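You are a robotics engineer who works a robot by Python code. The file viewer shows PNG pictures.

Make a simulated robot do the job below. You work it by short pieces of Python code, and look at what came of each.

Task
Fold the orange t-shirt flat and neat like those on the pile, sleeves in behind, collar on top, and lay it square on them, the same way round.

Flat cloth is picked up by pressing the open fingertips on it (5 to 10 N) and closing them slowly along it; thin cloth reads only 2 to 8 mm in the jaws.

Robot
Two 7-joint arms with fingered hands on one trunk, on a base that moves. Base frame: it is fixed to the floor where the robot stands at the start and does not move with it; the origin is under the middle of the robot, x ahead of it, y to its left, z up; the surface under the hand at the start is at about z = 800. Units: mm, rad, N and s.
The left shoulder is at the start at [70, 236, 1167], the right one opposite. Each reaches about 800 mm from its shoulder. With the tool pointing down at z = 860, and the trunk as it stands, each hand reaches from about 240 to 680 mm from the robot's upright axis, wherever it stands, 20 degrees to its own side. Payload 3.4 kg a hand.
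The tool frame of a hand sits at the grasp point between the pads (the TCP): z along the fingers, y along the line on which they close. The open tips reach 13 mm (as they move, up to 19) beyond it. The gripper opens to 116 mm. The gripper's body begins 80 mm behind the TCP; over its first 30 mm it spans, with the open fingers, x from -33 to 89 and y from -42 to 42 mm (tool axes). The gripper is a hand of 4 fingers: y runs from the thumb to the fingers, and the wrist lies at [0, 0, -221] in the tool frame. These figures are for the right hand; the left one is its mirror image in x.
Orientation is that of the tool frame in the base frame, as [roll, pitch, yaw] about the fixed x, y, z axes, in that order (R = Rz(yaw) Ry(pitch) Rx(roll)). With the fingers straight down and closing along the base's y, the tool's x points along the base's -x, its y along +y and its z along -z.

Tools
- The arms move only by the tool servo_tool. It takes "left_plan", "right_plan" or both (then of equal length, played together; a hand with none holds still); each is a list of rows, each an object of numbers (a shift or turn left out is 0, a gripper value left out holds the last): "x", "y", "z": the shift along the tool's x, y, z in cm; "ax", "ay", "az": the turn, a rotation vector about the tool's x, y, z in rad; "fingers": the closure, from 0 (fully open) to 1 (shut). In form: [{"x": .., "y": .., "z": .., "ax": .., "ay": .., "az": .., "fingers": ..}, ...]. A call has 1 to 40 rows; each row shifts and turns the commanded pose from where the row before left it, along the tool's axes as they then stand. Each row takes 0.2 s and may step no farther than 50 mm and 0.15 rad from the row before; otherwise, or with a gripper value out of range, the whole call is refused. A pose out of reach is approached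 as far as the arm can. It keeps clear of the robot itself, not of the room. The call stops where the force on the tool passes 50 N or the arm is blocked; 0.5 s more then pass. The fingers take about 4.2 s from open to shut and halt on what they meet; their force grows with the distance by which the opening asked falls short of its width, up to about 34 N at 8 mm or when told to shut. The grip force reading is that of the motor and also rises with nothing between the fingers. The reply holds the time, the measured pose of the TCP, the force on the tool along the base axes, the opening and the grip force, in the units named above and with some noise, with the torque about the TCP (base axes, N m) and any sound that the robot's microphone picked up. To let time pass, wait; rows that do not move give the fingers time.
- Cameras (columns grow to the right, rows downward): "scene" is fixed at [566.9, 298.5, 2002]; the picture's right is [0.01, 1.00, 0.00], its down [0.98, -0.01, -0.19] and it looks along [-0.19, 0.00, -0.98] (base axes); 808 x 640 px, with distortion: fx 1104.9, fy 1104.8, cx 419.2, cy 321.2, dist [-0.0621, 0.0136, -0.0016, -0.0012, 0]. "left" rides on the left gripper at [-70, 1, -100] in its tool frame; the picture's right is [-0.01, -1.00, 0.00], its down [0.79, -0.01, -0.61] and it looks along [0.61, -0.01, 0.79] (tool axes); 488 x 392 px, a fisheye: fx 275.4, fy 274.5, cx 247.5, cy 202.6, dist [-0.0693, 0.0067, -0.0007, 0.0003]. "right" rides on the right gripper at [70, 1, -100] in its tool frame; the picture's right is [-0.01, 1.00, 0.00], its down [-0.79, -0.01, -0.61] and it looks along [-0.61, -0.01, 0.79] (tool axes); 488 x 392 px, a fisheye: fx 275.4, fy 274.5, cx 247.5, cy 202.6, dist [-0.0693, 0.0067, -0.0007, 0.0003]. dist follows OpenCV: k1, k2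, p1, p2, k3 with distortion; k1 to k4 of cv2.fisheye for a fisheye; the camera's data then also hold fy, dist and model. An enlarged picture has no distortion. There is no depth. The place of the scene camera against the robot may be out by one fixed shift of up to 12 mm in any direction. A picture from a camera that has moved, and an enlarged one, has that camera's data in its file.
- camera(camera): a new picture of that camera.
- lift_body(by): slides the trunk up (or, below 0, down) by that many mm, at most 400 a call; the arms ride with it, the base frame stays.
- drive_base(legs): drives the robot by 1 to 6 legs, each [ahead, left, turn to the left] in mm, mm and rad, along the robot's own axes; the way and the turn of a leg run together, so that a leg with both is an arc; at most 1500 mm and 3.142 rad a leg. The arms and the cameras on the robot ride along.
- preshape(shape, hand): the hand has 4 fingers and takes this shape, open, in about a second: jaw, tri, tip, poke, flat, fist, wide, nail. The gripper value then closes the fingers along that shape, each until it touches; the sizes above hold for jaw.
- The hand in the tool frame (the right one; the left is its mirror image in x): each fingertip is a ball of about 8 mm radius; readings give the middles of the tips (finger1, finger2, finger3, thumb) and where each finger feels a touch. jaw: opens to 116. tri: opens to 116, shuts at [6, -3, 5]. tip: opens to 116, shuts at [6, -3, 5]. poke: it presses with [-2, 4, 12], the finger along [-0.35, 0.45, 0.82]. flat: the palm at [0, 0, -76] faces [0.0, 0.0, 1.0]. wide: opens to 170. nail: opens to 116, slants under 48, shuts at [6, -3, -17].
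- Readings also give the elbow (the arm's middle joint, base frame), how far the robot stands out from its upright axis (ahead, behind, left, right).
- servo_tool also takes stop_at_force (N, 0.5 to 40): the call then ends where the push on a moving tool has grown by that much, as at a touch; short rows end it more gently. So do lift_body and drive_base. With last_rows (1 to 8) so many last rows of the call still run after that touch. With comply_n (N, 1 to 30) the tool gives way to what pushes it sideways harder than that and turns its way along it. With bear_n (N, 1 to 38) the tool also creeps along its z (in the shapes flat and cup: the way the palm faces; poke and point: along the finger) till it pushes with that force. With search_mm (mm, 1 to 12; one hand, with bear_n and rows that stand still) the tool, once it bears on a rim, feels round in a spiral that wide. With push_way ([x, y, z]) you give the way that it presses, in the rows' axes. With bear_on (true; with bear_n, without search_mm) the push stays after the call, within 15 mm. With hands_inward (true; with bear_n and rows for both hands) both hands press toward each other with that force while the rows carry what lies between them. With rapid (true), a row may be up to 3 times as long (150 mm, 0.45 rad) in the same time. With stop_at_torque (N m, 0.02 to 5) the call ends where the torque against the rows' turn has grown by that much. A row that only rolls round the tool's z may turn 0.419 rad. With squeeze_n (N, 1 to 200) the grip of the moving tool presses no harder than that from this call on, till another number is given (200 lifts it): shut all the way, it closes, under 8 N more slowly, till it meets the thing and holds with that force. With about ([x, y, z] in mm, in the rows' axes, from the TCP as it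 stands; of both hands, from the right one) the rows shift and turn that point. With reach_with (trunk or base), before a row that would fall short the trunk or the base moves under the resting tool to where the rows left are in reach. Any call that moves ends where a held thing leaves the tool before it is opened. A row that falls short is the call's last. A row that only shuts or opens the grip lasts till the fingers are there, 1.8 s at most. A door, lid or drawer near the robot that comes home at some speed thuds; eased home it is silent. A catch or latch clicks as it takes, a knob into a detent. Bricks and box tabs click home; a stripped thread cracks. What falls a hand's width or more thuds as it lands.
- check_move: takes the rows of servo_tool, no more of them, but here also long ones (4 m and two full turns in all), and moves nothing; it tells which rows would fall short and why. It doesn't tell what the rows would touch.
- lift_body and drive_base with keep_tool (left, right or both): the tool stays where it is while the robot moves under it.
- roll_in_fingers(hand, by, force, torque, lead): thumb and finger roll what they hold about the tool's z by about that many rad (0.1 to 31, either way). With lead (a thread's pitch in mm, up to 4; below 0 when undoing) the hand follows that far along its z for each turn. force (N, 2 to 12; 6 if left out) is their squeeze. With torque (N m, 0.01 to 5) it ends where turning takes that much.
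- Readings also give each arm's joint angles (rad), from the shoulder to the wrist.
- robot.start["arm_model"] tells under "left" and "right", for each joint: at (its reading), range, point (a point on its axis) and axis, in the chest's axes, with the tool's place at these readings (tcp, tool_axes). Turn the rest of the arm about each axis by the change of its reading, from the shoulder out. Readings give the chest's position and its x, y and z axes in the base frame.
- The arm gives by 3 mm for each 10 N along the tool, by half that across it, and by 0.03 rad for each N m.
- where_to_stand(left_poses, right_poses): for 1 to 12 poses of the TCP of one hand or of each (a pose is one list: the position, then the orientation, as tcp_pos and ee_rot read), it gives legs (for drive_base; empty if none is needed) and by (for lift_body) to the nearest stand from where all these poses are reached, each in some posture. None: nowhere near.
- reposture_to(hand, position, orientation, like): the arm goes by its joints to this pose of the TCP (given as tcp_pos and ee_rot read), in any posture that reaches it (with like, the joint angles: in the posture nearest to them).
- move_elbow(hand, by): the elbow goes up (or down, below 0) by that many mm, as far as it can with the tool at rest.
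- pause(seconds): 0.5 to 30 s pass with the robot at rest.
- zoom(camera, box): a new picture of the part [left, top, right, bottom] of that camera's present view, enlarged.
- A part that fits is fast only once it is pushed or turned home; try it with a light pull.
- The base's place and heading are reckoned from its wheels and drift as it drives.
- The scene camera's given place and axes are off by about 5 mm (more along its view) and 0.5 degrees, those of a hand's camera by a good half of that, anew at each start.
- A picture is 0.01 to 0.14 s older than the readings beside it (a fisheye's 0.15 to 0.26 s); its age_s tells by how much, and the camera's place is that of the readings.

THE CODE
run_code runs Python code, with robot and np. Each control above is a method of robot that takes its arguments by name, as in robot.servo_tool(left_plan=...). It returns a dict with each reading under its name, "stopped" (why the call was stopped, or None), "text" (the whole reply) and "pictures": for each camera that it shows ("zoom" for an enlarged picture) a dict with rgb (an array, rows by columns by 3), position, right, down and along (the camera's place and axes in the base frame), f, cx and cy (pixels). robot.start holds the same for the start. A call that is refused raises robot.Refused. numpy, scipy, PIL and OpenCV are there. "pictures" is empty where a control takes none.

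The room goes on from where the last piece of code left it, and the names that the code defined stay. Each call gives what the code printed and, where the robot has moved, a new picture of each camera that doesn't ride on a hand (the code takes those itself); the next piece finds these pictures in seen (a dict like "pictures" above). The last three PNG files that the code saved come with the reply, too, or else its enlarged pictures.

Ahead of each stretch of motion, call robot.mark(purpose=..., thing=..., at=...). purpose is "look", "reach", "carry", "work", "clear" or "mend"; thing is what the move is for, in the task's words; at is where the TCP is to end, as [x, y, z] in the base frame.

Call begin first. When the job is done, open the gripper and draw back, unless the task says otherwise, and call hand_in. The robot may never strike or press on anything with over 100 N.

Request:
begin()

```text
The code runs in /workdir/runs/start0.
clock: 0.0
left_tcp_pos: [371.5, 448.5, 1118.5]
left_ee_rot: [-3.14, 0.002, 3.142]
left_force: [0.0, 0.0, 0.0]
left_ft_torque: [0.0, 0.0, 0.0]
left_grip_width: 115.9
left_grip_force: 0.1
left_shape: jaw
left_fingertips: [[-18.8, 66.1, 5.0], [18.6, 65.8, 4.3], [19.4, -66.1, 4.8], [-19.5, -65.7, 4.8]]
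left_joint angles: [0.218, 2.159, -0.087, 1.794, -0.976, 1.59, -1.433]
left_elbow: [66.0, 465.0, 1319.0]
right_tcp_pos: [347.1, 26.6, 1088.6]
right_ee_rot: [-3.142, -0.002, 3.142]
right_force: [0.0, 0.0, 0.0]
right_ft_torque: [0.0, 0.0, 0.0]
right_grip_width: 115.9
right_grip_force: 0.1
right_shape: jaw
right_fingertips: [[19.0, 66.2, 4.7], [-19.5, 66.5, 5.4], [-19.9, -66.1, 4.9], [19.4, -66.4, 4.9]]
right_joint angles: [2.695, 0.054, -2.168, 1.794, -0.431, 1.162, 2.669]
right_elbow: [203.0, -227.0, 1407.0]
trunk travel left (down, up): [-673.0, 267.0]
robot x, y, heading: [0.6, 0.1, -0.003]
stands out: [470.0, 260.0, 540.0, 300.0]
chest position: [2.1, 1.9, 1166.6]
chest axes: [[1.0, 0.0, -0.0018], [0.0, 1.0, -0.0016], [0.0018, 0.0016, 1.0]]
at 0 s; pictures: scene
```

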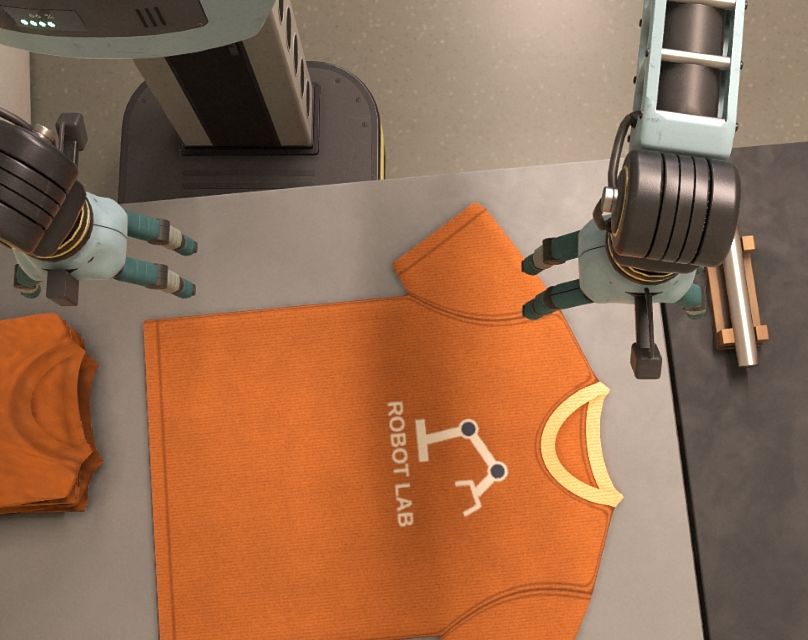

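```python
import numpy as np, cv2, json
from PIL import Image
print(robot.start.keys())
print({k:(v if k!='rgb' else v.shape) for k,v in robot.start['pictures']['scene'].items()})
print(robot.start['arm_model'])
L=robot.camera(camera='left'); R=robot.camera(camera='right')
print(L['text'])
for n,r in (('left',L),('right',R)):
    p=r['pictures'][n]
    print({k:(v if k!='rgb' else v.shape) for k,v in p.items()})
    Image.fromarray(p['rgb']).resize((976,784),Image.LANCZOS).save(n+'.png')
```

```text
dict_keys(['stopped', 'text', 'clock', 'left_tcp_pos', 'left_ee_rot', 'left_force', 'left_ft_torque', 'left_grip_width', 'left_grip_force', 'left_shape', 'left_fingertips', 'left_joint angles', 'left_elbow', 'right_tcp_pos', 'right_ee_rot', 'right_force', 'right_ft_torque', 'right_grip_width', 'right_grip_force', 'right_shape', 'right_fingertips', 'right_joint angles', 'right_elbow', 'trunk travel left (down, up)', 'robot x, y, heading', 'stands out', 'chest position', 'chest axes', 'pictures', 'arm_model'])
{'position': array([ 566.9,  298.5, 2002. ]), 'right': array([0.0069, 1.    , 0.    ]), 'down': array([ 0.9818, -0.0067, -0.1898]), 'along': array([-0.1898,  0.0013, -0.9818]), 'f': 1104.9, 'cx': 419.2, 'cy': 321.2, 'fy': 1104.8, 'dist': array([-0.0621,  0.0136, -0.0016, -0.0012,  0.    ]), 'model': 'radial', 'age_s': 0.056, 'rgb': (640, 808, 3)}
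{'left': {'at': [0.21834, 2.15827, -0.08692, 1.7949, -0.97634, 1.58947, -1.43257], 'range': [[-1.15192, 2.96706], [-0.40143, 2.56563], [-2.56563, 2.56563], [0.03491, 2.51327], [-2.86234, 2.86234], [-2.00713, 2.00713], [-3.00197, 3.00197]], 'point': [[67.9, 167.3, 0.5], [67.9, 234.2, 0.6], [58.0, 302.4, 45.1], [63.2, 463.0, 153.1], [162.3, 473.1, 171.4], [366.6, 444.6, 176.2], [366.8, 444.7, 121.2]], 'axis': [[0.0, -1.0, -0.0016], [0.9759, -0.0004, 0.2183], [0.121, -0.8315, -0.5423], [0.0963, 0.5535, -0.8272], [-0.9902, 0.1381, -0.0229], [0.1381, 0.9904, 0.0017], [-0.0045, -0.0011, 1.0]], 'slides': [False, False, False, False, False, False, False], 'tcp': [367.6, 444.8, -45.3], 'tool_axes': [[-1.0, 0.0003, -0.0045], [0.0002, 1.0, 0.0011], [0.0045, 0.0011, -1.0]]}, 'right': {'at': [2.69479, 0.0548, -2.16752, 1.79437, -0.43197, 1.16169, 2.66861], 'range': [[-1.15192, 2.96706], [-0.40143, 2.56563], [-2.56563, 2.56563], [0.03491, 2.51327], [-2.86234, 2.86234], [-2.00713, 2.00713], [-3.00197, 3.00197]], 'point': [[67.9, -171.1, -0.1], [67.9, -238.0, -0.2], [103.2, -242.6, 73.8], [200.6, -229.7, 240.6], [256.6, -146.6, 226.2], [342.9, 22.3, 144.8], [343.0, 22.5, 89.8]], 'axis': [[0.0, -1.0, -0.0016], [0.9026, 0.0007, -0.4304], [0.4298, -0.0563, 0.9012], [-0.7334, 0.5604, 0.3848], [0.4183, 0.8182, -0.3944], [-0.8904, 0.4553, 0.0001], [0.0016, 0.0033, -1.0]], 'slides': [False, False, False, False, False, False, False], 'tcp': [343.3, 23.0, -76.6], 'tool_axes': [[-1.0, -0.0004, -0.0016], [-0.0004, 1.0, 0.0033], [0.0016, 0.0033, -1.0]]}}
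taken
{'position': array([ 441.2,  448.2, 1218.3]), 'right': array([ 0.0085, -1.    ,  0.0027]), 'down': array([-0.7949, -0.0051,  0.6066]), 'along': array([-0.6066, -0.0073, -0.7949]), 'f': 275.4, 'cx': 247.5, 'cy': 202.6, 'fy': 274.5, 'dist': array([-0.0693,  0.0067, -0.0007,  0.0003]), 'model': 'fisheye', 'age_s': 0.22, 'rgb': (392, 488, 3)}
{'position': array([ 277. ,   26.2, 1188.1]), 'right': array([ 8.9e-03,  1.0e+00, -8.0e-04]), 'down': array([ 0.7965, -0.0066,  0.6046]), 'along': array([ 0.6046, -0.006 , -0.7965]), 'f': 275.4, 'cx': 247.5, 'cy': 202.6, 'fy': 274.5, 'dist': array([-0.0693,  0.0067, -0.0007,  0.0003]), 'model': 'fisheye', 'age_s': 0.22, 'rgb': (392, 488, 3)}
at 0 s; pictures: left.png, right.png
```

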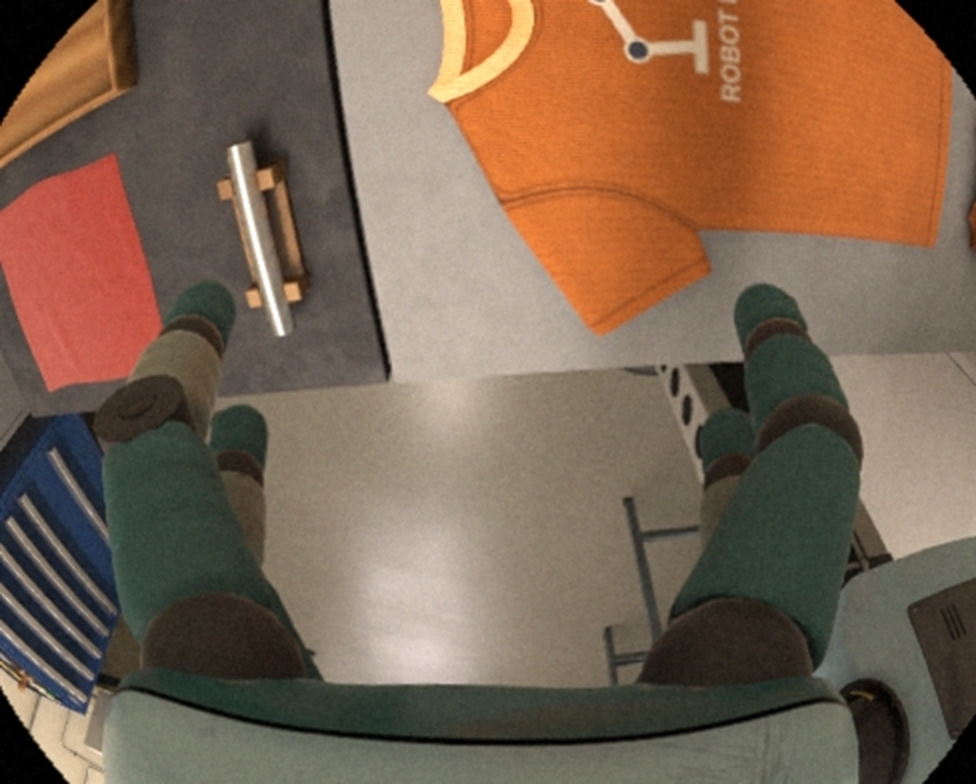

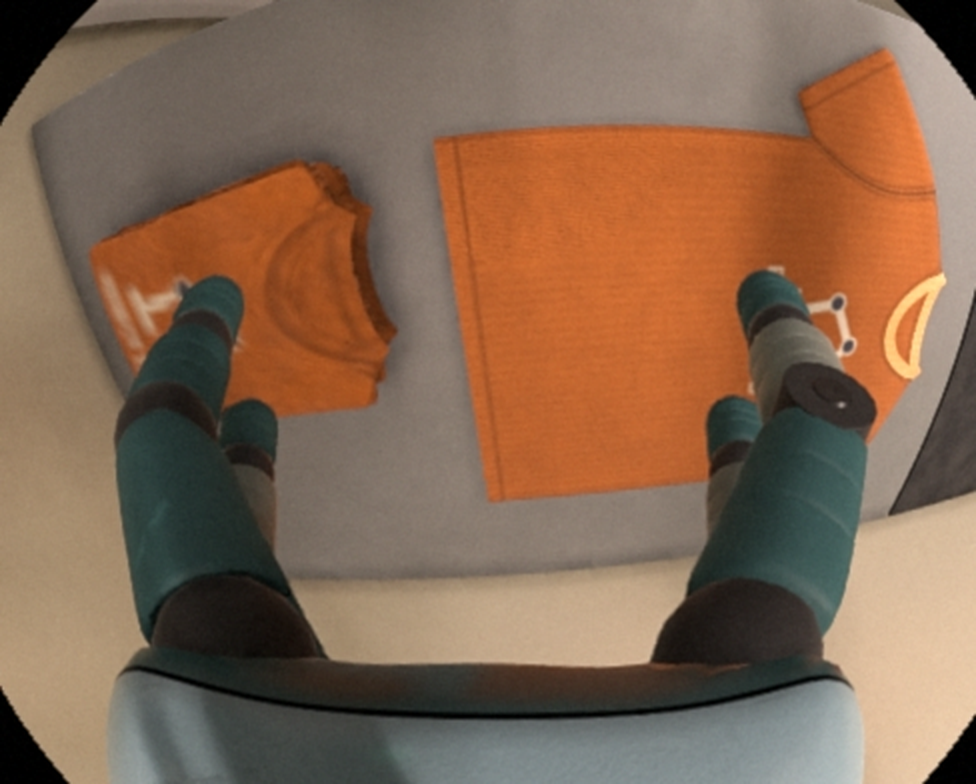

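```python
def proj(p, P):
    P=np.asarray(P,float); d=P-p['position']
    X=d@p['right']; Y=d@p['down']; Z=d@p['along']
    fy=p.get('fy',p['f']); k=p.get('dist',None); m=p.get('model',None)
    if m=='fisheye':
        r=np.hypot(X,Y); th=np.arctan2(r,Z)
        td=th*(1+k[0]*th**2+k[1]*th**4+k[2]*th**6+k[3]*th**8)
        s=td/np.maximum(r,1e-9); u=X*s; v=Y*s
        u=np.where(th>1.45,1e3,u)
    else:
        x=X/Z;y=Y/Z
        if k is not None and len(k)>=5:
            r2=x*x+y*y; rad=1+k[0]*r2+k[1]*r2**2+k[4]*r2**3
            u=x*rad+2*k[2]*x*y+k[3]*(r2+2*x*x); v=y*rad+k[2]*(r2+2*y*y)+2*k[3]*x*y
        else: u,v=x,y
    return np.stack([p['f']*u+p['cx'],fy*v+p['cy']],-1)
def ray(p,uv):
    fy=p.get('fy',p['f']); k=p.get('dist',None); m=p.get('model',None)
    K=np.array([[p['f'],0,p['cx']],[0,fy,p['cy']],[0,0,1.]])
    pts=np.array(uv,float).reshape(-1,1,2)
    if m=='fisheye':
        q=(pts[:,0]-[p['cx'],p['cy']])/[p['f'],fy]; td=np.linalg.norm(q,axis=1); th=td.copy()
        for i in range(30): th=td/(1+k[0]*th**2+k[1]*th**4+k[2]*th**6+k[3]*th**8)
        dd=np.c_[q/np.maximum(td,1e-9)[:,None]*np.sin(th)[:,None],np.cos(th)]
    else:
        n=cv2.undistortPoints(pts,K,np.array(k,float) if k is not None else np.zeros(5))[:,0]
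        dd=np.c_[n,np.ones(len(n))]
    return dd@np.array([p['right'],p['down'],p['along']])
def hit(p,uv,z=800):
    d=ray(p,uv); t=(z-p['position'][2])/d[:,2]
    return p['position']+d*t[:,None]
def ortho(p,x0=100,x1=1000,y0=-450,y1=800,z=800,s=1.0,grid=True):
    xs=np.arange(x0,x1,1/s); ys=np.arange(y0,y1,1/s)
    XX,YY=np.meshgrid(xs,ys,indexing='ij')
    uv=proj(p,np.stack([XX,YY,np.full_like(XX,z)],-1)).astype(np.float32)
    im=cv2.remap(p['rgb'],uv[...,0],uv[...,1],cv2.INTER_CUBIC)
    im=np.ascontiguousarray(im)
    if grid:
        o=im.copy()
        for x in range(int(np.ceil(x0/50)*50),x1,50):
            r=int((x-x0)*s); cv2.line(o,(0,r),(im.shape[1],r),(0,255,255) if x%100==0 else (120,160,255),1)
        for y in range(int(np.ceil(y0/50)*50),y1,50):
            c=int((y-y0)*s); cv2.line(o,(c,0),(c,im.shape[0]),(0,255,255) if y%100==0 else (120,160,255),1)
        im=cv2.addWeighted(im,0.7,o,0.3,0)
        for x in range(int(np.ceil(x0/100)*100),x1,100): cv2.putText(im,str(x),(2,int((x-x0)*s)-2),0,0.45,(255,255,255),1)
        for y in range(int(np.ceil(y0/100)*100),y1,100): cv2.putText(im,str(y),(int((y-y0)*s)+2,12),0,0.45,(255,255,255),1)
    return im
def sv(im,n): Image.fromarray(im).save(n+'.png')
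S0=robot.start['pictures']['scene']; L0=L['pictures']['left']; R0=R['pictures']['right']
sv(ortho(S0),'os'); sv(ortho(L0),'ol'); sv(ortho(R0),'or')
```

```text
at 0 s; pictures: os.png, ol.png, or.png
```

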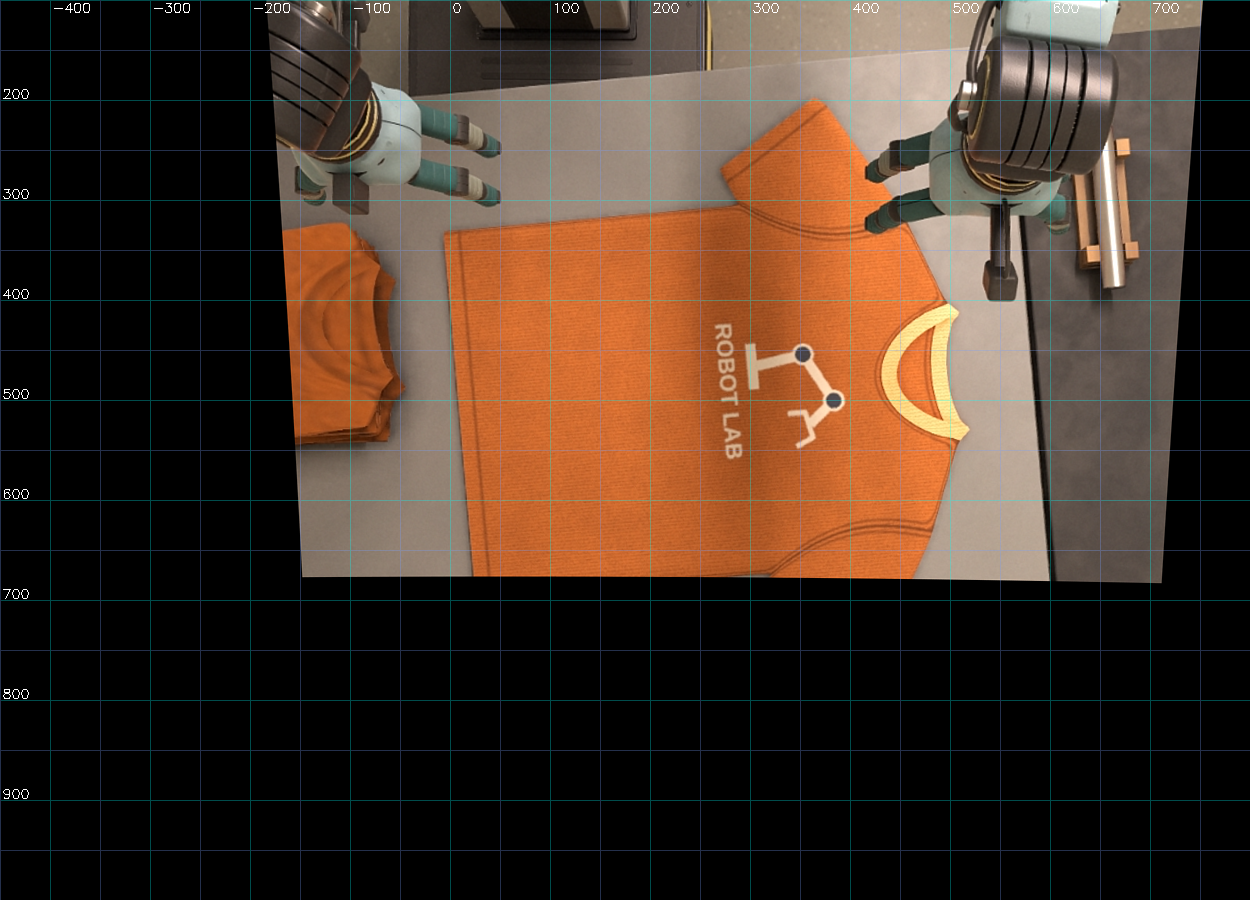

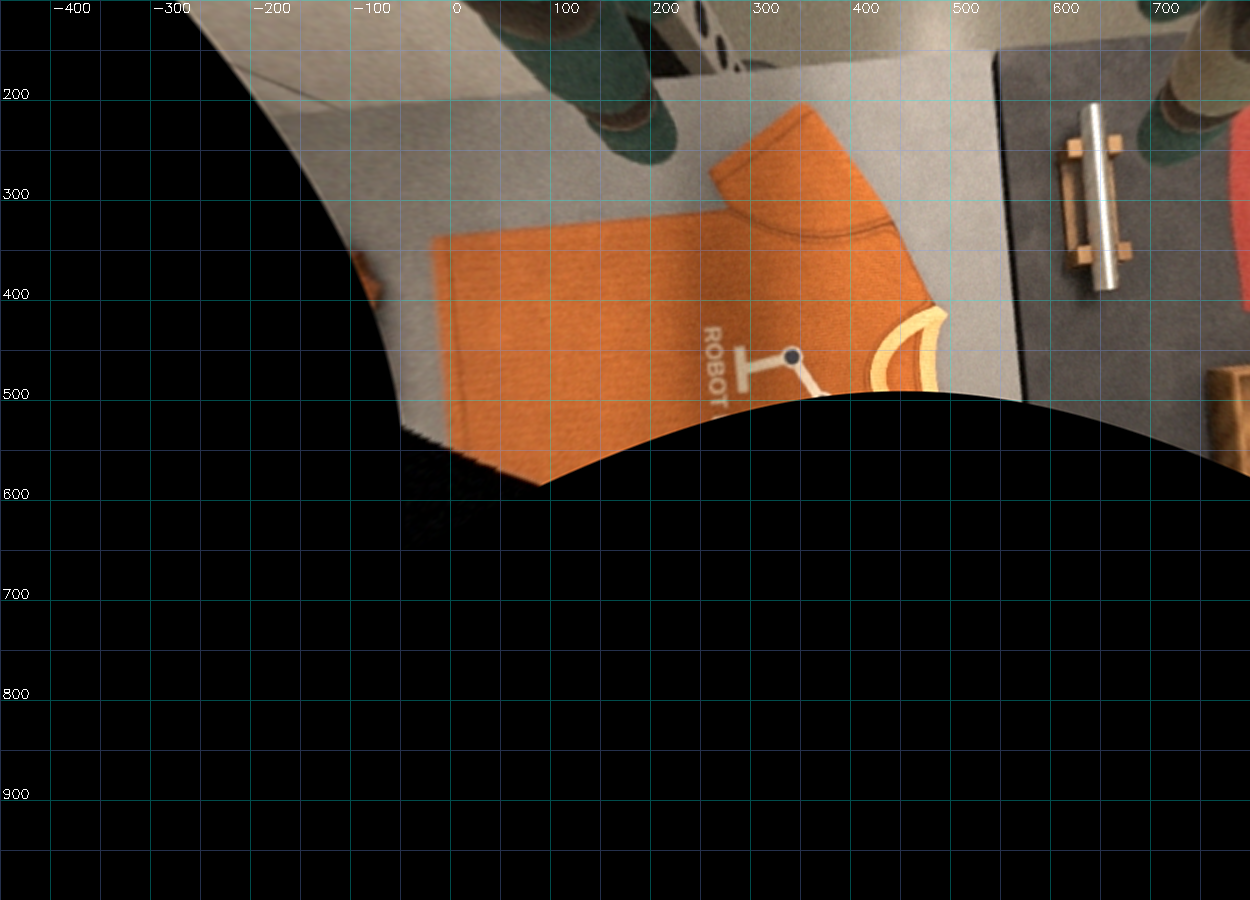

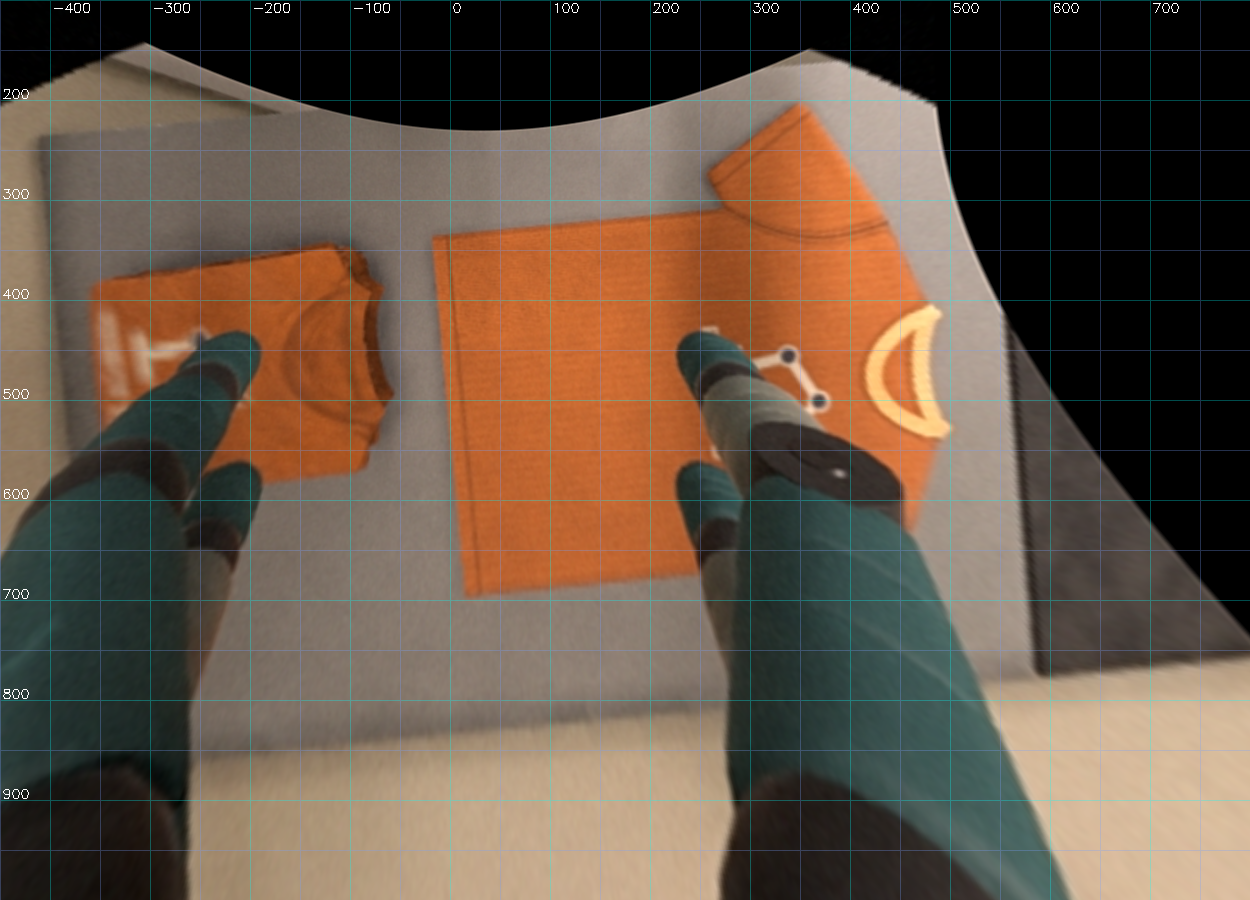

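```python
z1=robot.zoom(camera='right',box=[30,60,220,230]); Z1=z1['pictures']['zoom']; sv(Z1['rgb'],'z1')
print({k:(v if k!='rgb' else v.shape) for k,v in Z1.items()})
z2=robot.zoom(camera='scene',box=[0,290,200,540]); Z2=z2['pictures']['zoom']; sv(Z2['rgb'],'z2')
z3=robot.zoom(camera='scene',box=[380,180,680,560]); Z3=z3['pictures']['zoom']; sv(Z3['rgb'],'z3')
```

```text
{'position': array([ 277. ,   26.2, 1188.1]), 'right': array([ 8.9e-03,  1.0e+00, -8.0e-04]), 'down': array([ 0.7965, -0.0066,  0.6046]), 'along': array([ 0.6046, -0.006 , -0.7965]), 'f': 396.7, 'cx': 527.7, 'cy': 390.0, 'age_s': 0.22, 'rgb': (488, 488, 3)}
at 0 s; pictures: z1.png, z2.png, z3.png
```

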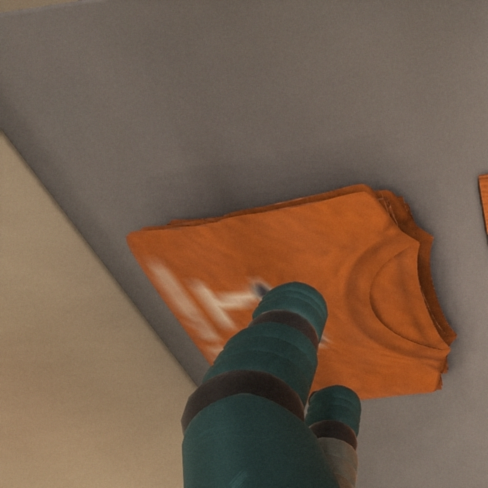

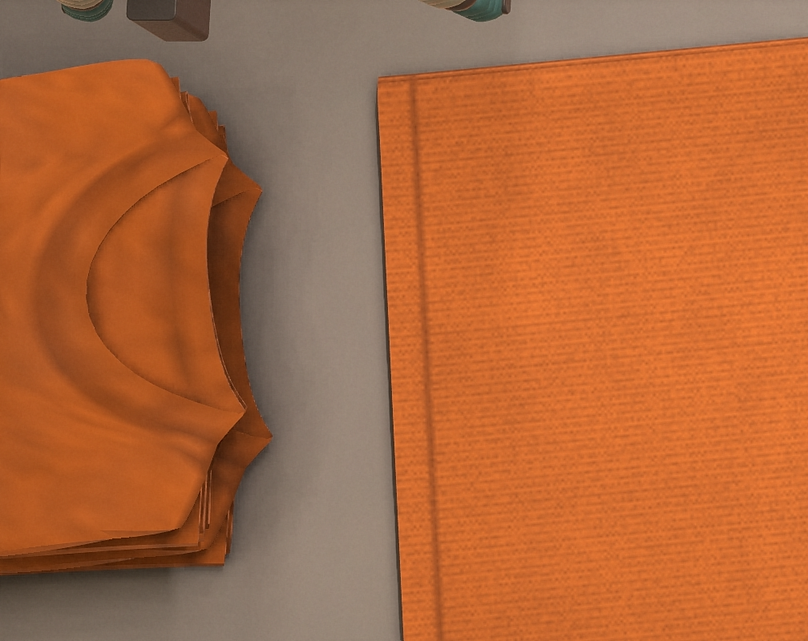

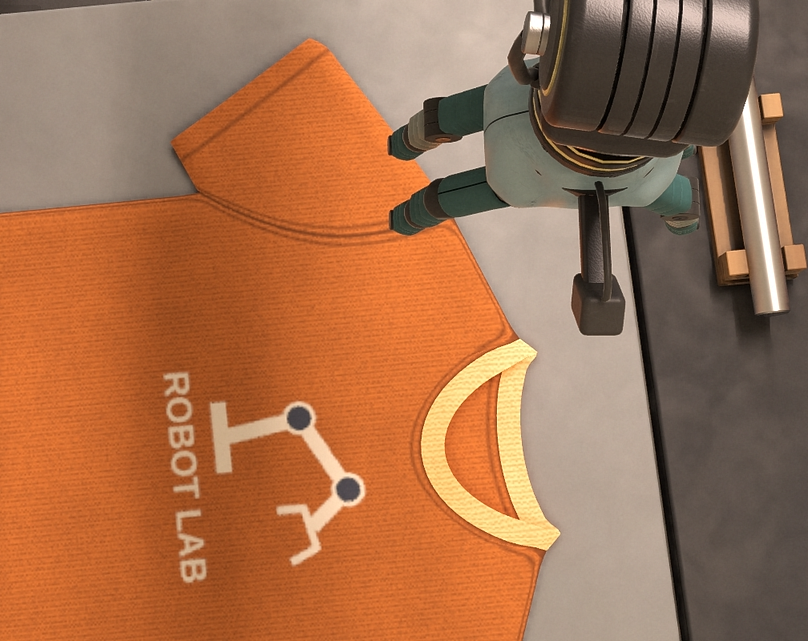

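```python
def zoomat(cam,base,P,half):
    uv=proj(base,np.array(P,float))
    H,W=base['rgb'].shape[:2]
    l=int(np.clip(uv[0]-half,0,W-2*half)); t=int(np.clip(uv[1]-half,0,H-2*half))
    return robot.zoom(camera=cam,box=[l,t,l+2*half,t+2*half])['pictures']['zoom']
feats={'hemN':(335,-12),'slvLo':(270,265),'slvTip':(202,357),'dot1':(455,345),'dot2':(500,378),'colN':(412,495),'colF':(531,508),'hemF':(695,18)}
def tile(cam,base,xy,half,r=30,z=803,s=5):
    Z=zoomat(cam,base,[xy[0],xy[1],z],half)
    im=ortho(Z,xy[0]-r,xy[0]+r,xy[1]-r,xy[1]+r,z=z,s=s,grid=False)
    for k in range(0,2*r,10):
        cv2.line(im,(k*s,0),(k*s,6),(0,255,255),1); cv2.line(im,(0,k*s),(6,k*s),(0,255,255),1)
    cv2.drawMarker(im,(r*s,r*s),(0,255,255),0,12,1)
    return im,Z
rows=[];ZZ={}
for cam,base,half in (('scene',S0,60),('left',L0,40),('right',R0,40)):
    row=[]
    for k,xy in feats.items():
        try:
            im,Z=tile(cam,base,xy,half); ZZ[cam,k]=Z
        except Exception as e:
            print(cam,k,e); im=np.zeros((300,300,3),np.uint8)
        row.append(im[:300,:300])
    rows.append(row)
sv(np.vstack([np.hstack(r[:4]) for r in rows]),'a'); sv(np.vstack([np.hstack(r[4:]) for r in rows]),'b')
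```

```text
at 0 s; pictures: a.png, b.png
```

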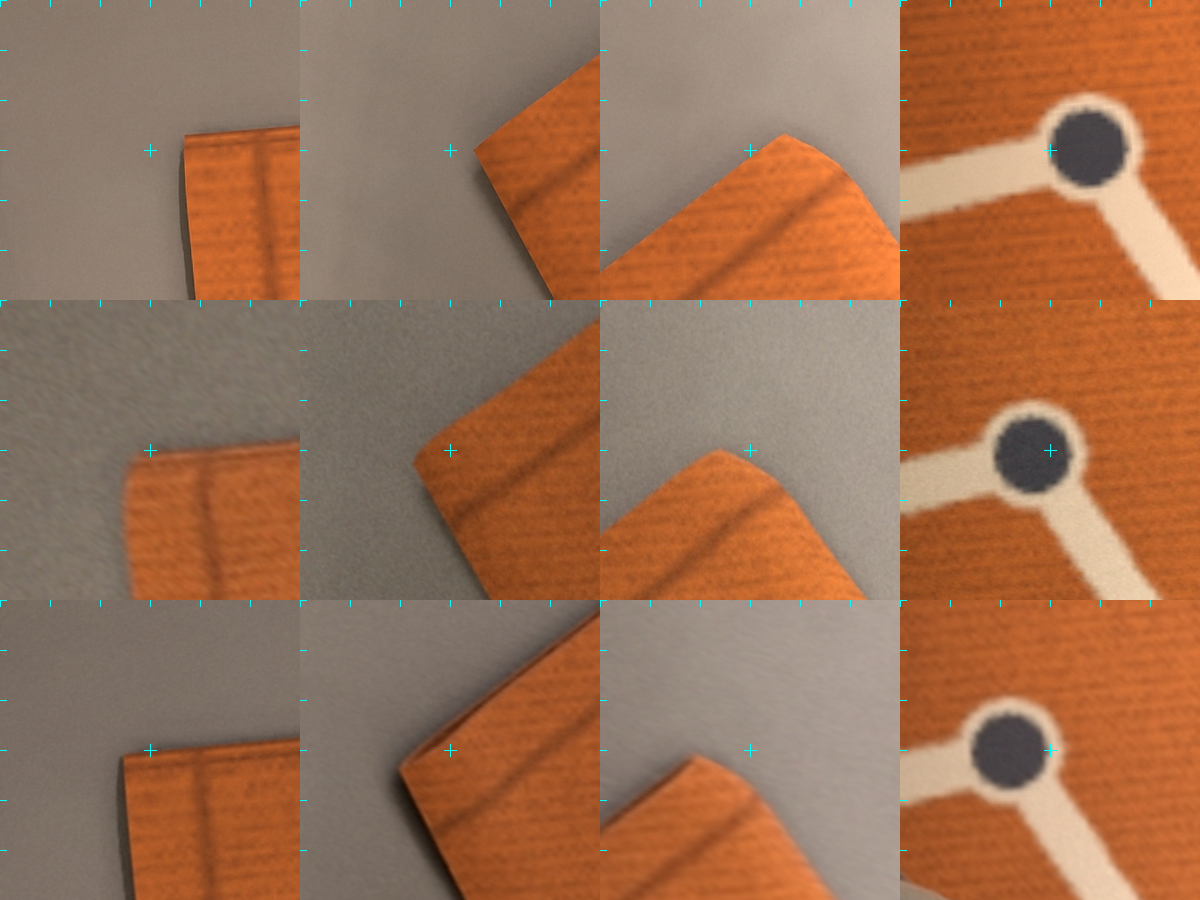

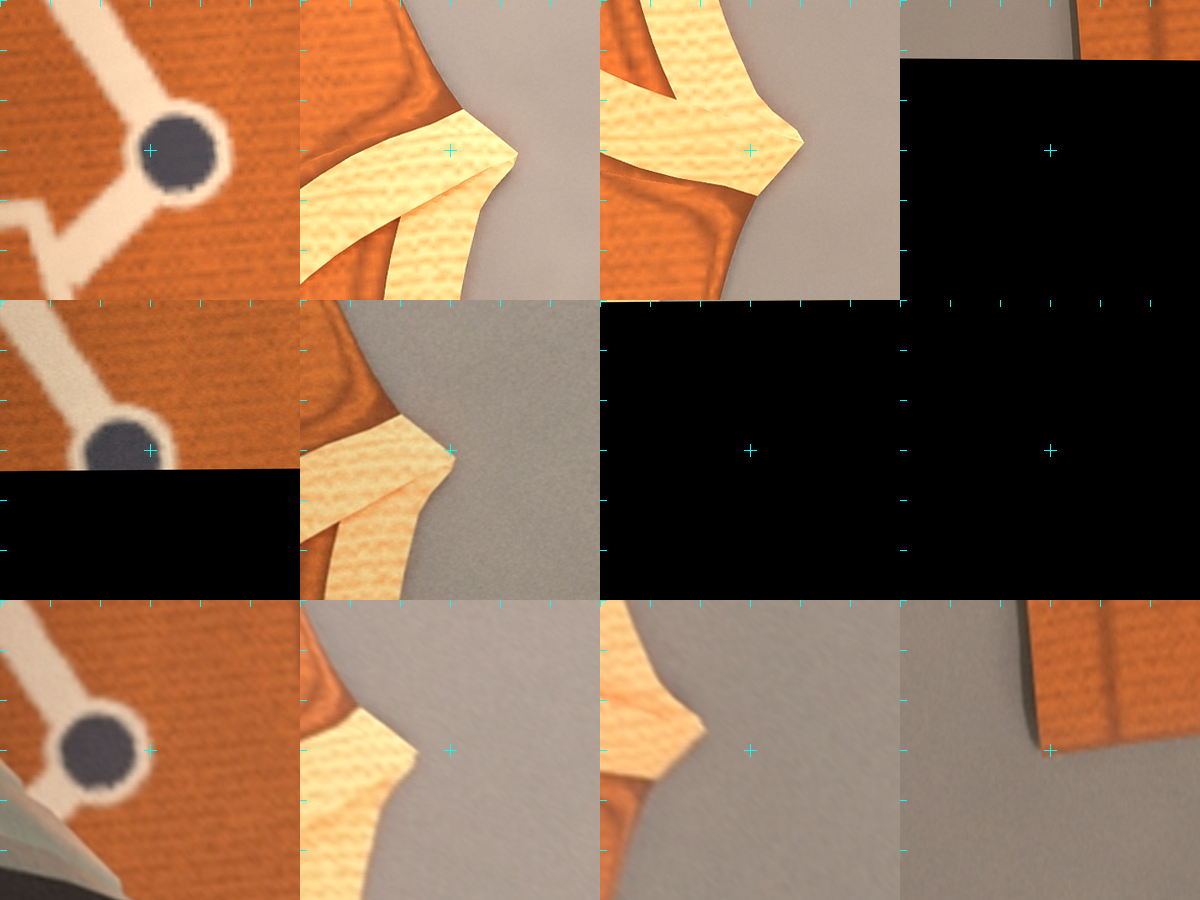

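```python
SC=np.array([2.,-12.,0])
def fix(p):
    q=dict(p); q['position']=np.array(p['position'])+SC; return q
Zp=robot.zoom(camera='right',box=[120,70,210,210])['pictures']['zoom']
Zq=robot.zoom(camera='right',box=[35,70,165,200])['pictures']['zoom']
Zs=fix(robot.zoom(camera='scene',box=[0,300,180,530])['pictures']['zoom'])
ims=[]
for z in (830,):
    a=ortho(Zs,310,580,-200,-30,z=z,s=3); b=ortho(Zp,310,580,-200,-30,z=z,s=3)
    sv(np.hstack([a,b]),'a')
    sv(ortho(Zq,310,580,-380,-30,z=z,s=3),'b')
sv(cv2.resize(Zp['rgb'],None,fx=2,fy=2,interpolation=cv2.INTER_CUBIC),'c')
```

```text
at 0 s; pictures: a.png, b.png, c.png
```

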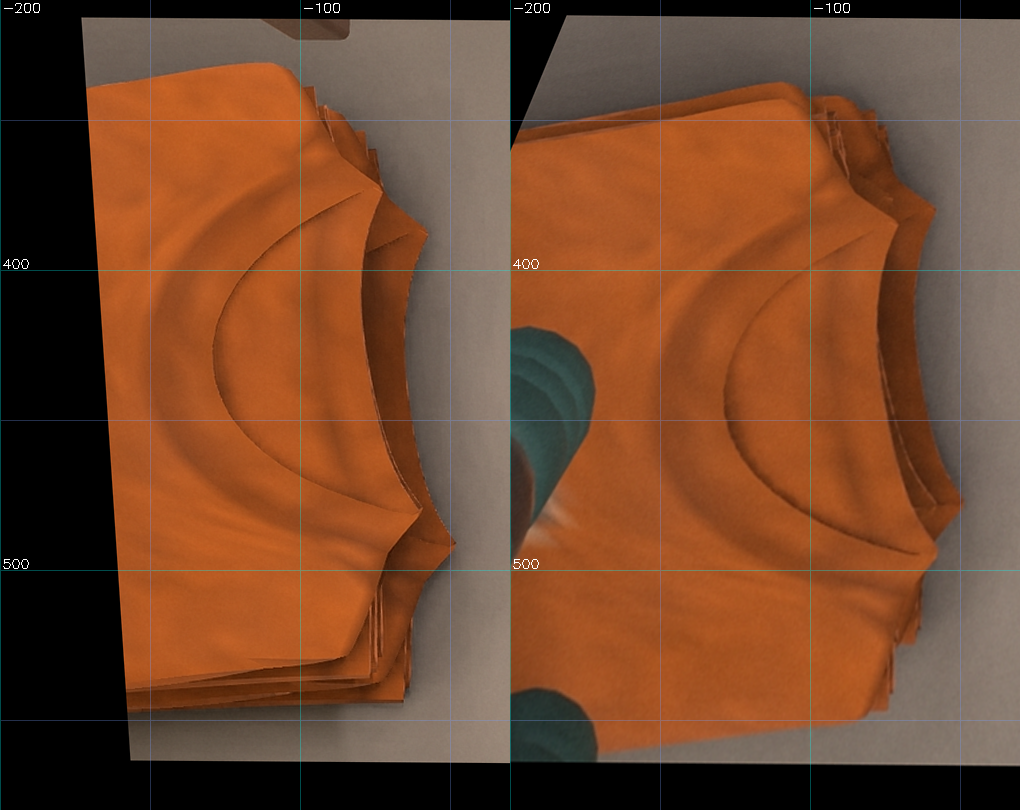

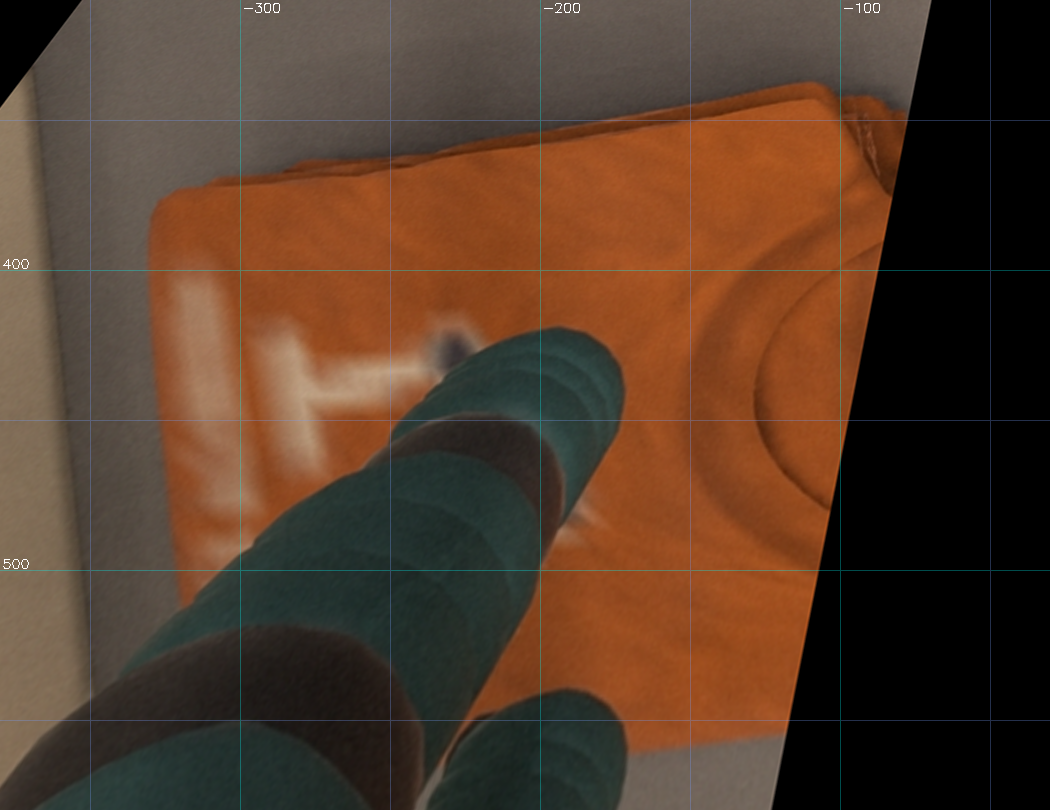

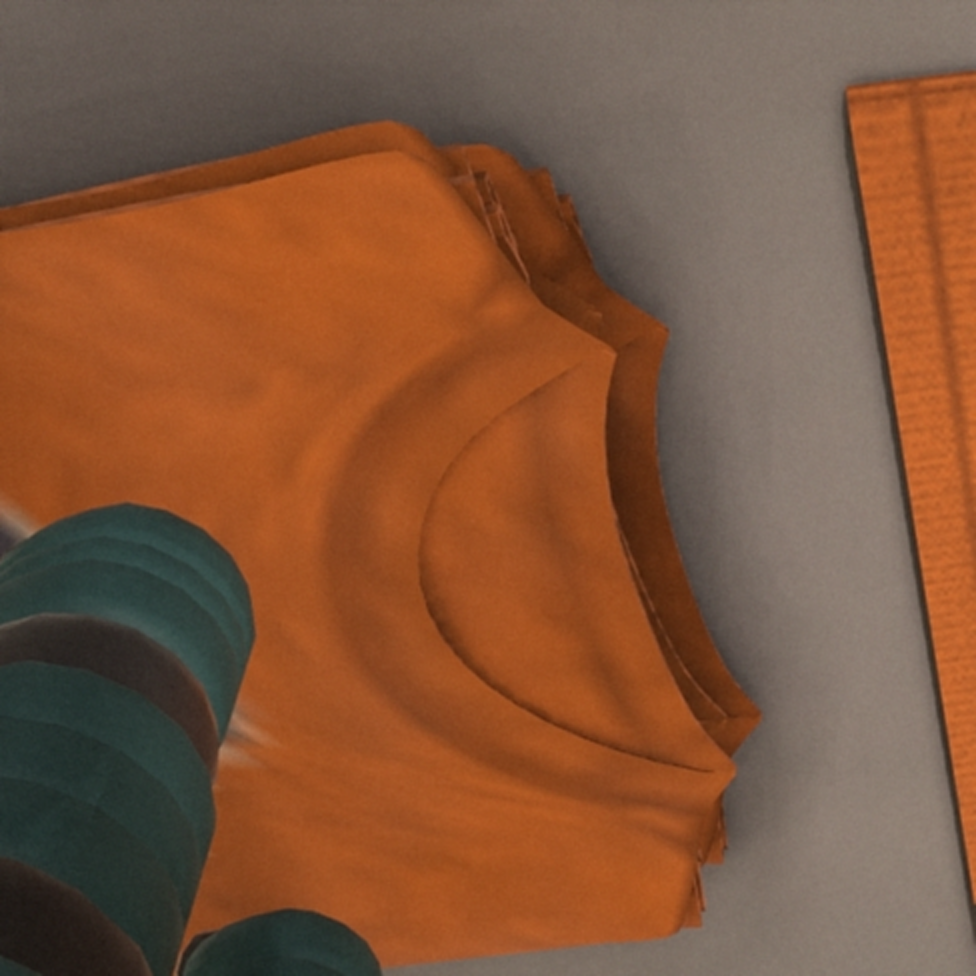

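```python
from scipy.spatial.transform import Rotation as Ro, Slerp
from scipy.interpolate import PchipInterpolator, CubicSpline
def Rm(rpy): return Ro.from_euler('xyz',rpy).as_matrix()
state=dict(robot.start)
def upd(r):
    global state
    for k,v in r.items():
        if k not in('pictures',): state[k]=v
    return r
def pose(h): return np.array(state[h+'_tcp_pos'],float), Rm(state[h+'_ee_rot'])
def rows_from(p,R,Ps,Rs,fs=None):
    out=[]
    for i,(P,Q) in enumerate(zip(Ps,Rs)):
        d=R.T@(np.array(P)-p)/10; w=Ro.from_matrix(R.T@Q).as_rotvec()
        row=dict(x=float(d[0]),y=float(d[1]),z=float(d[2]),ax=float(w[0]),ay=float(w[1]),az=float(w[2]))
        if fs is not None and fs[i] is not None: row['fingers']=float(fs[i])
        out.append(row); p=np.array(P,float); R=Q
    return out
def ease(n,a=0.25):
    t=(np.arange(n)+0.5)/n; v=np.minimum(1,np.minimum(t,1-t)/a); s=np.cumsum(v); return s/s[-1]
def path(p,R,wps,n,a=0.25):
    # wps: list of (pos,R); smooth curve through them, eased
    P=np.array([p]+[w[0] for w in wps],float); Rs=Ro.from_matrix([R]+[w[1] for w in wps])
    ang=(Rs[:-1].inv()*Rs[1:]).magnitude()
    d=np.maximum(np.linalg.norm(np.diff(P,axis=0),axis=1),ang*200)+1e-6
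    t=np.r_[0,np.cumsum(d)]/d.sum(); t[-1]=1
    s=np.clip(ease(n,a),0,1)
    return PchipInterpolator(t,P)(s), Slerp(t,Rs)(s).as_matrix()
def show(r,keys=('tcp_pos','ee_rot','force','grip_width','grip_force')):
    print('t',r.get('clock'),'stopped',r.get('stopped'))
    for h in('left','right'): print(h,{k:r.get(h+'_'+k) for k in keys})
O=np.array([515.8,-0.3,0]); th=np.radians(5.0)
U=np.array([-np.sin(th),np.cos(th),0]); V=np.array([np.cos(th),np.sin(th),0]); Zv=np.array([0,0,1.])
def uvz(u,v,z): return O+u*U+v*V+z*Zv
def R1(tilt=0):
    z=-Zv*np.cos(tilt)+V*np.sin(tilt); x=-U; return np.c_[x,np.cross(z,x),z]
uL,uR=438,32
way=[(-100,850,0),(-100,820,0),(-100,1000,15),(-130,1200,35),(100,990,35),(-80,830,35)]
pl={}
for h,u in(('left',uL),('right',uR)):
    p,R=pose(h)
    pl[h]=rows_from(p,R,[uvz(u,v,z) for v,z,t in way],[R1(np.radians(t)) for v,z,t in way])
c=robot.check_move(left_plan=pl['left'],right_plan=pl['right']); print(c['text'])
sv(ortho(Zq,310,580,-380,-30,z=850,s=3),'b'); sv(ortho(Zs,310,580,-380,-30,z=850,s=3),'a')
```

```text
every row is in reach
left fingertips at the last pose, as now bent (base frame): [[344.0, 443.0, 789.0], [347.0, 405.0, 789.0], [455.0, 414.0, 865.0], [452.0, 452.0, 865.0]]
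right fingertips at the last pose, as now bent (base frame): [[383.0, 0.0, 789.0], [380.0, 38.0, 789.0], [488.0, 47.0, 864.0], [491.0, 10.0, 864.0]]
at 0 s; pictures: scene, b.png, a.png
```

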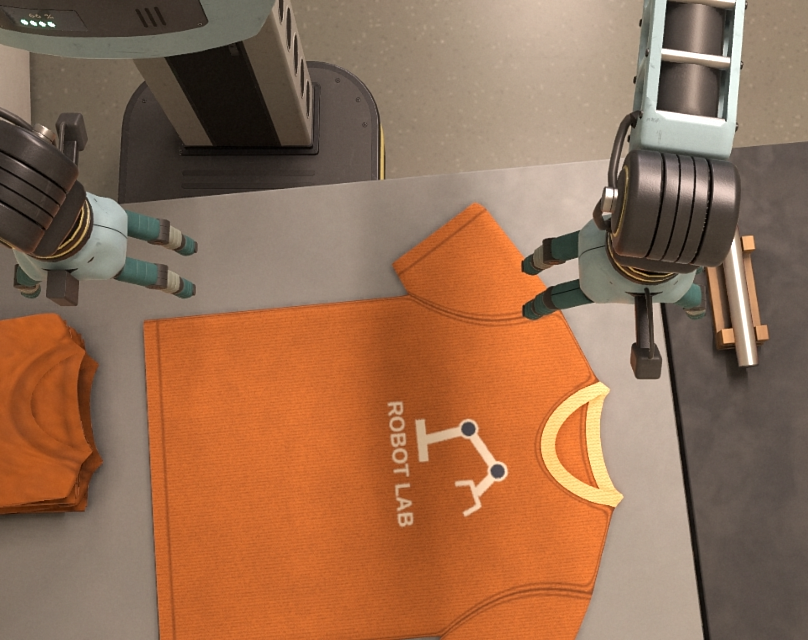

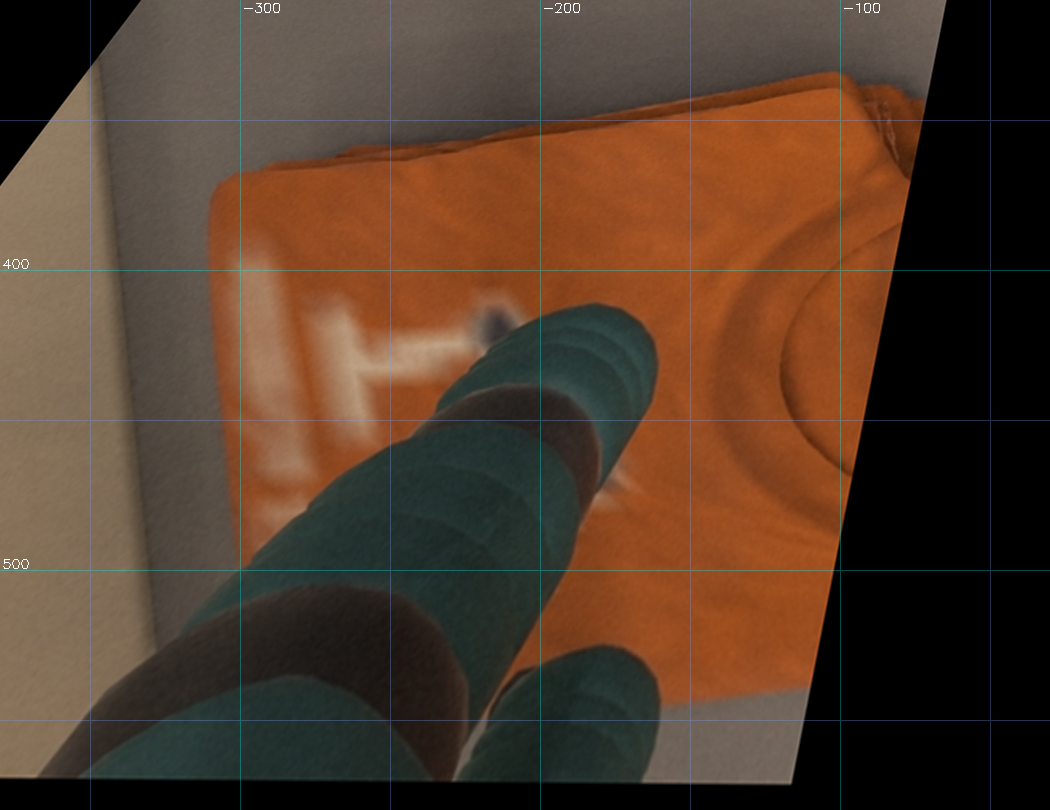

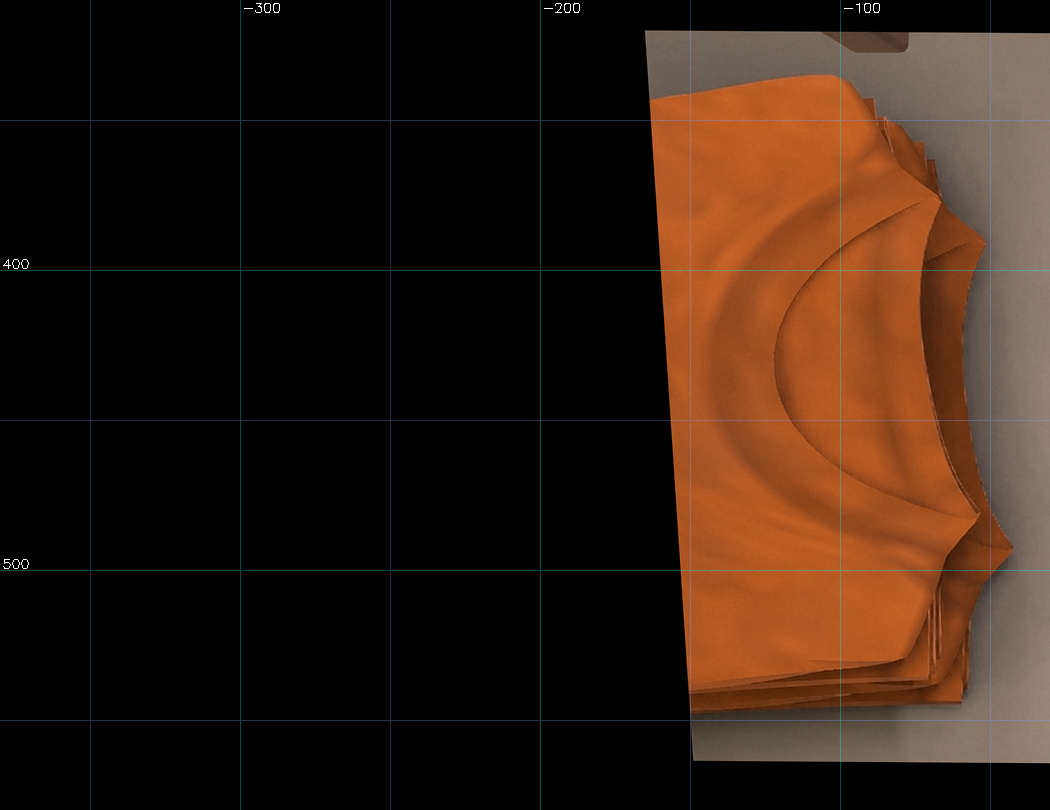

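```python
def go(tg,n,f=None,a=0.25,**kw):
    pl={}
    for h,wps in tg.items():
        p,R=pose(h); Ps,Rs=path(p,R,wps,n,a)
        fs=None
        if f is not None:
            fs=f[h] if isinstance(f,dict) else f
            if np.isscalar(fs): fs=[fs]*n
        pl[h+'_plan']=rows_from(p,R,Ps,Rs,fs)
    return upd(robot.servo_tool(**pl,**kw))
def cams():
    global CL,CR
    CL=robot.camera(camera='left')['pictures']['left']; CR=robot.camera(camera='right')['pictures']['right']
    sv(cv2.resize(np.hstack([CL['rgb'],CR['rgb']]),None,fx=1.6,fy=1.6,interpolation=cv2.INTER_CUBIC),'hands')
robot.mark(purpose='reach',thing='orange t-shirt',at=uvz(uR,-100,820).tolist())
r=go({'left':[(uvz(uL,-100,838),R1())],'right':[(uvz(uR,-100,838),R1())]},18,f=0.55)
print(r['text']); cams()
```

```text
clock: 4.8
left_tcp_pos: [376.8, 425.8, 839.0]
left_ee_rot: [3.142, -0.003, -1.484]
left_force: [-0.2, 0.3, 0.0]
left_ft_torque: [-0.05, -0.05, 0.01]
left_grip_width: 51.8
left_grip_force: 0.1
left_shape: jaw
left_fingertips: [[-19.4, 34.8, 5.9], [19.4, 34.1, 5.5], [19.1, -33.7, 4.5], [-18.5, -33.3, 5.1]]
left_joint angles: [-0.517, 2.169, -0.18, 1.946, -1.213, 0.719, 0.408]
left_elbow: [168.0, 465.0, 1283.0]
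right_tcp_pos: [412.2, 21.7, 838.1]
right_ee_rot: [-3.14, -0.005, -1.489]
right_force: [0.2, 0.1, 0.3]
right_ft_torque: [0.0, 0.05, 0.0]
right_grip_width: 52.0
right_grip_force: 0.0
right_shape: jaw
right_fingertips: [[19.9, 34.3, 4.7], [-19.4, 34.8, 5.7], [-18.6, -34.3, 5.0], [19.5, -34.1, 4.7]]
right_joint angles: [1.953, -0.04, -2.313, 1.627, -1.112, 0.855, 1.26]
right_elbow: [330.0, -204.0, 1251.0]
left joints allow a turn about the tool's z of: [3.491, -2.967]
right joints allow a turn about the tool's z of: [1.92, -4.189]
trunk travel left (down, up): [-673.0, 267.0]
robot x, y, heading: [0.6, 0.1, -0.003]
stands out: [480.0, 260.0, 540.0, 300.0]
chest position: [2.8, 1.8, 1166.9]
chest axes: [[1.0, 0.0, -0.0024], [0.0, 1.0, -0.0016], [0.0024, 0.0016, 1.0]]
at 5 s; pictures: scene, hands.png
```

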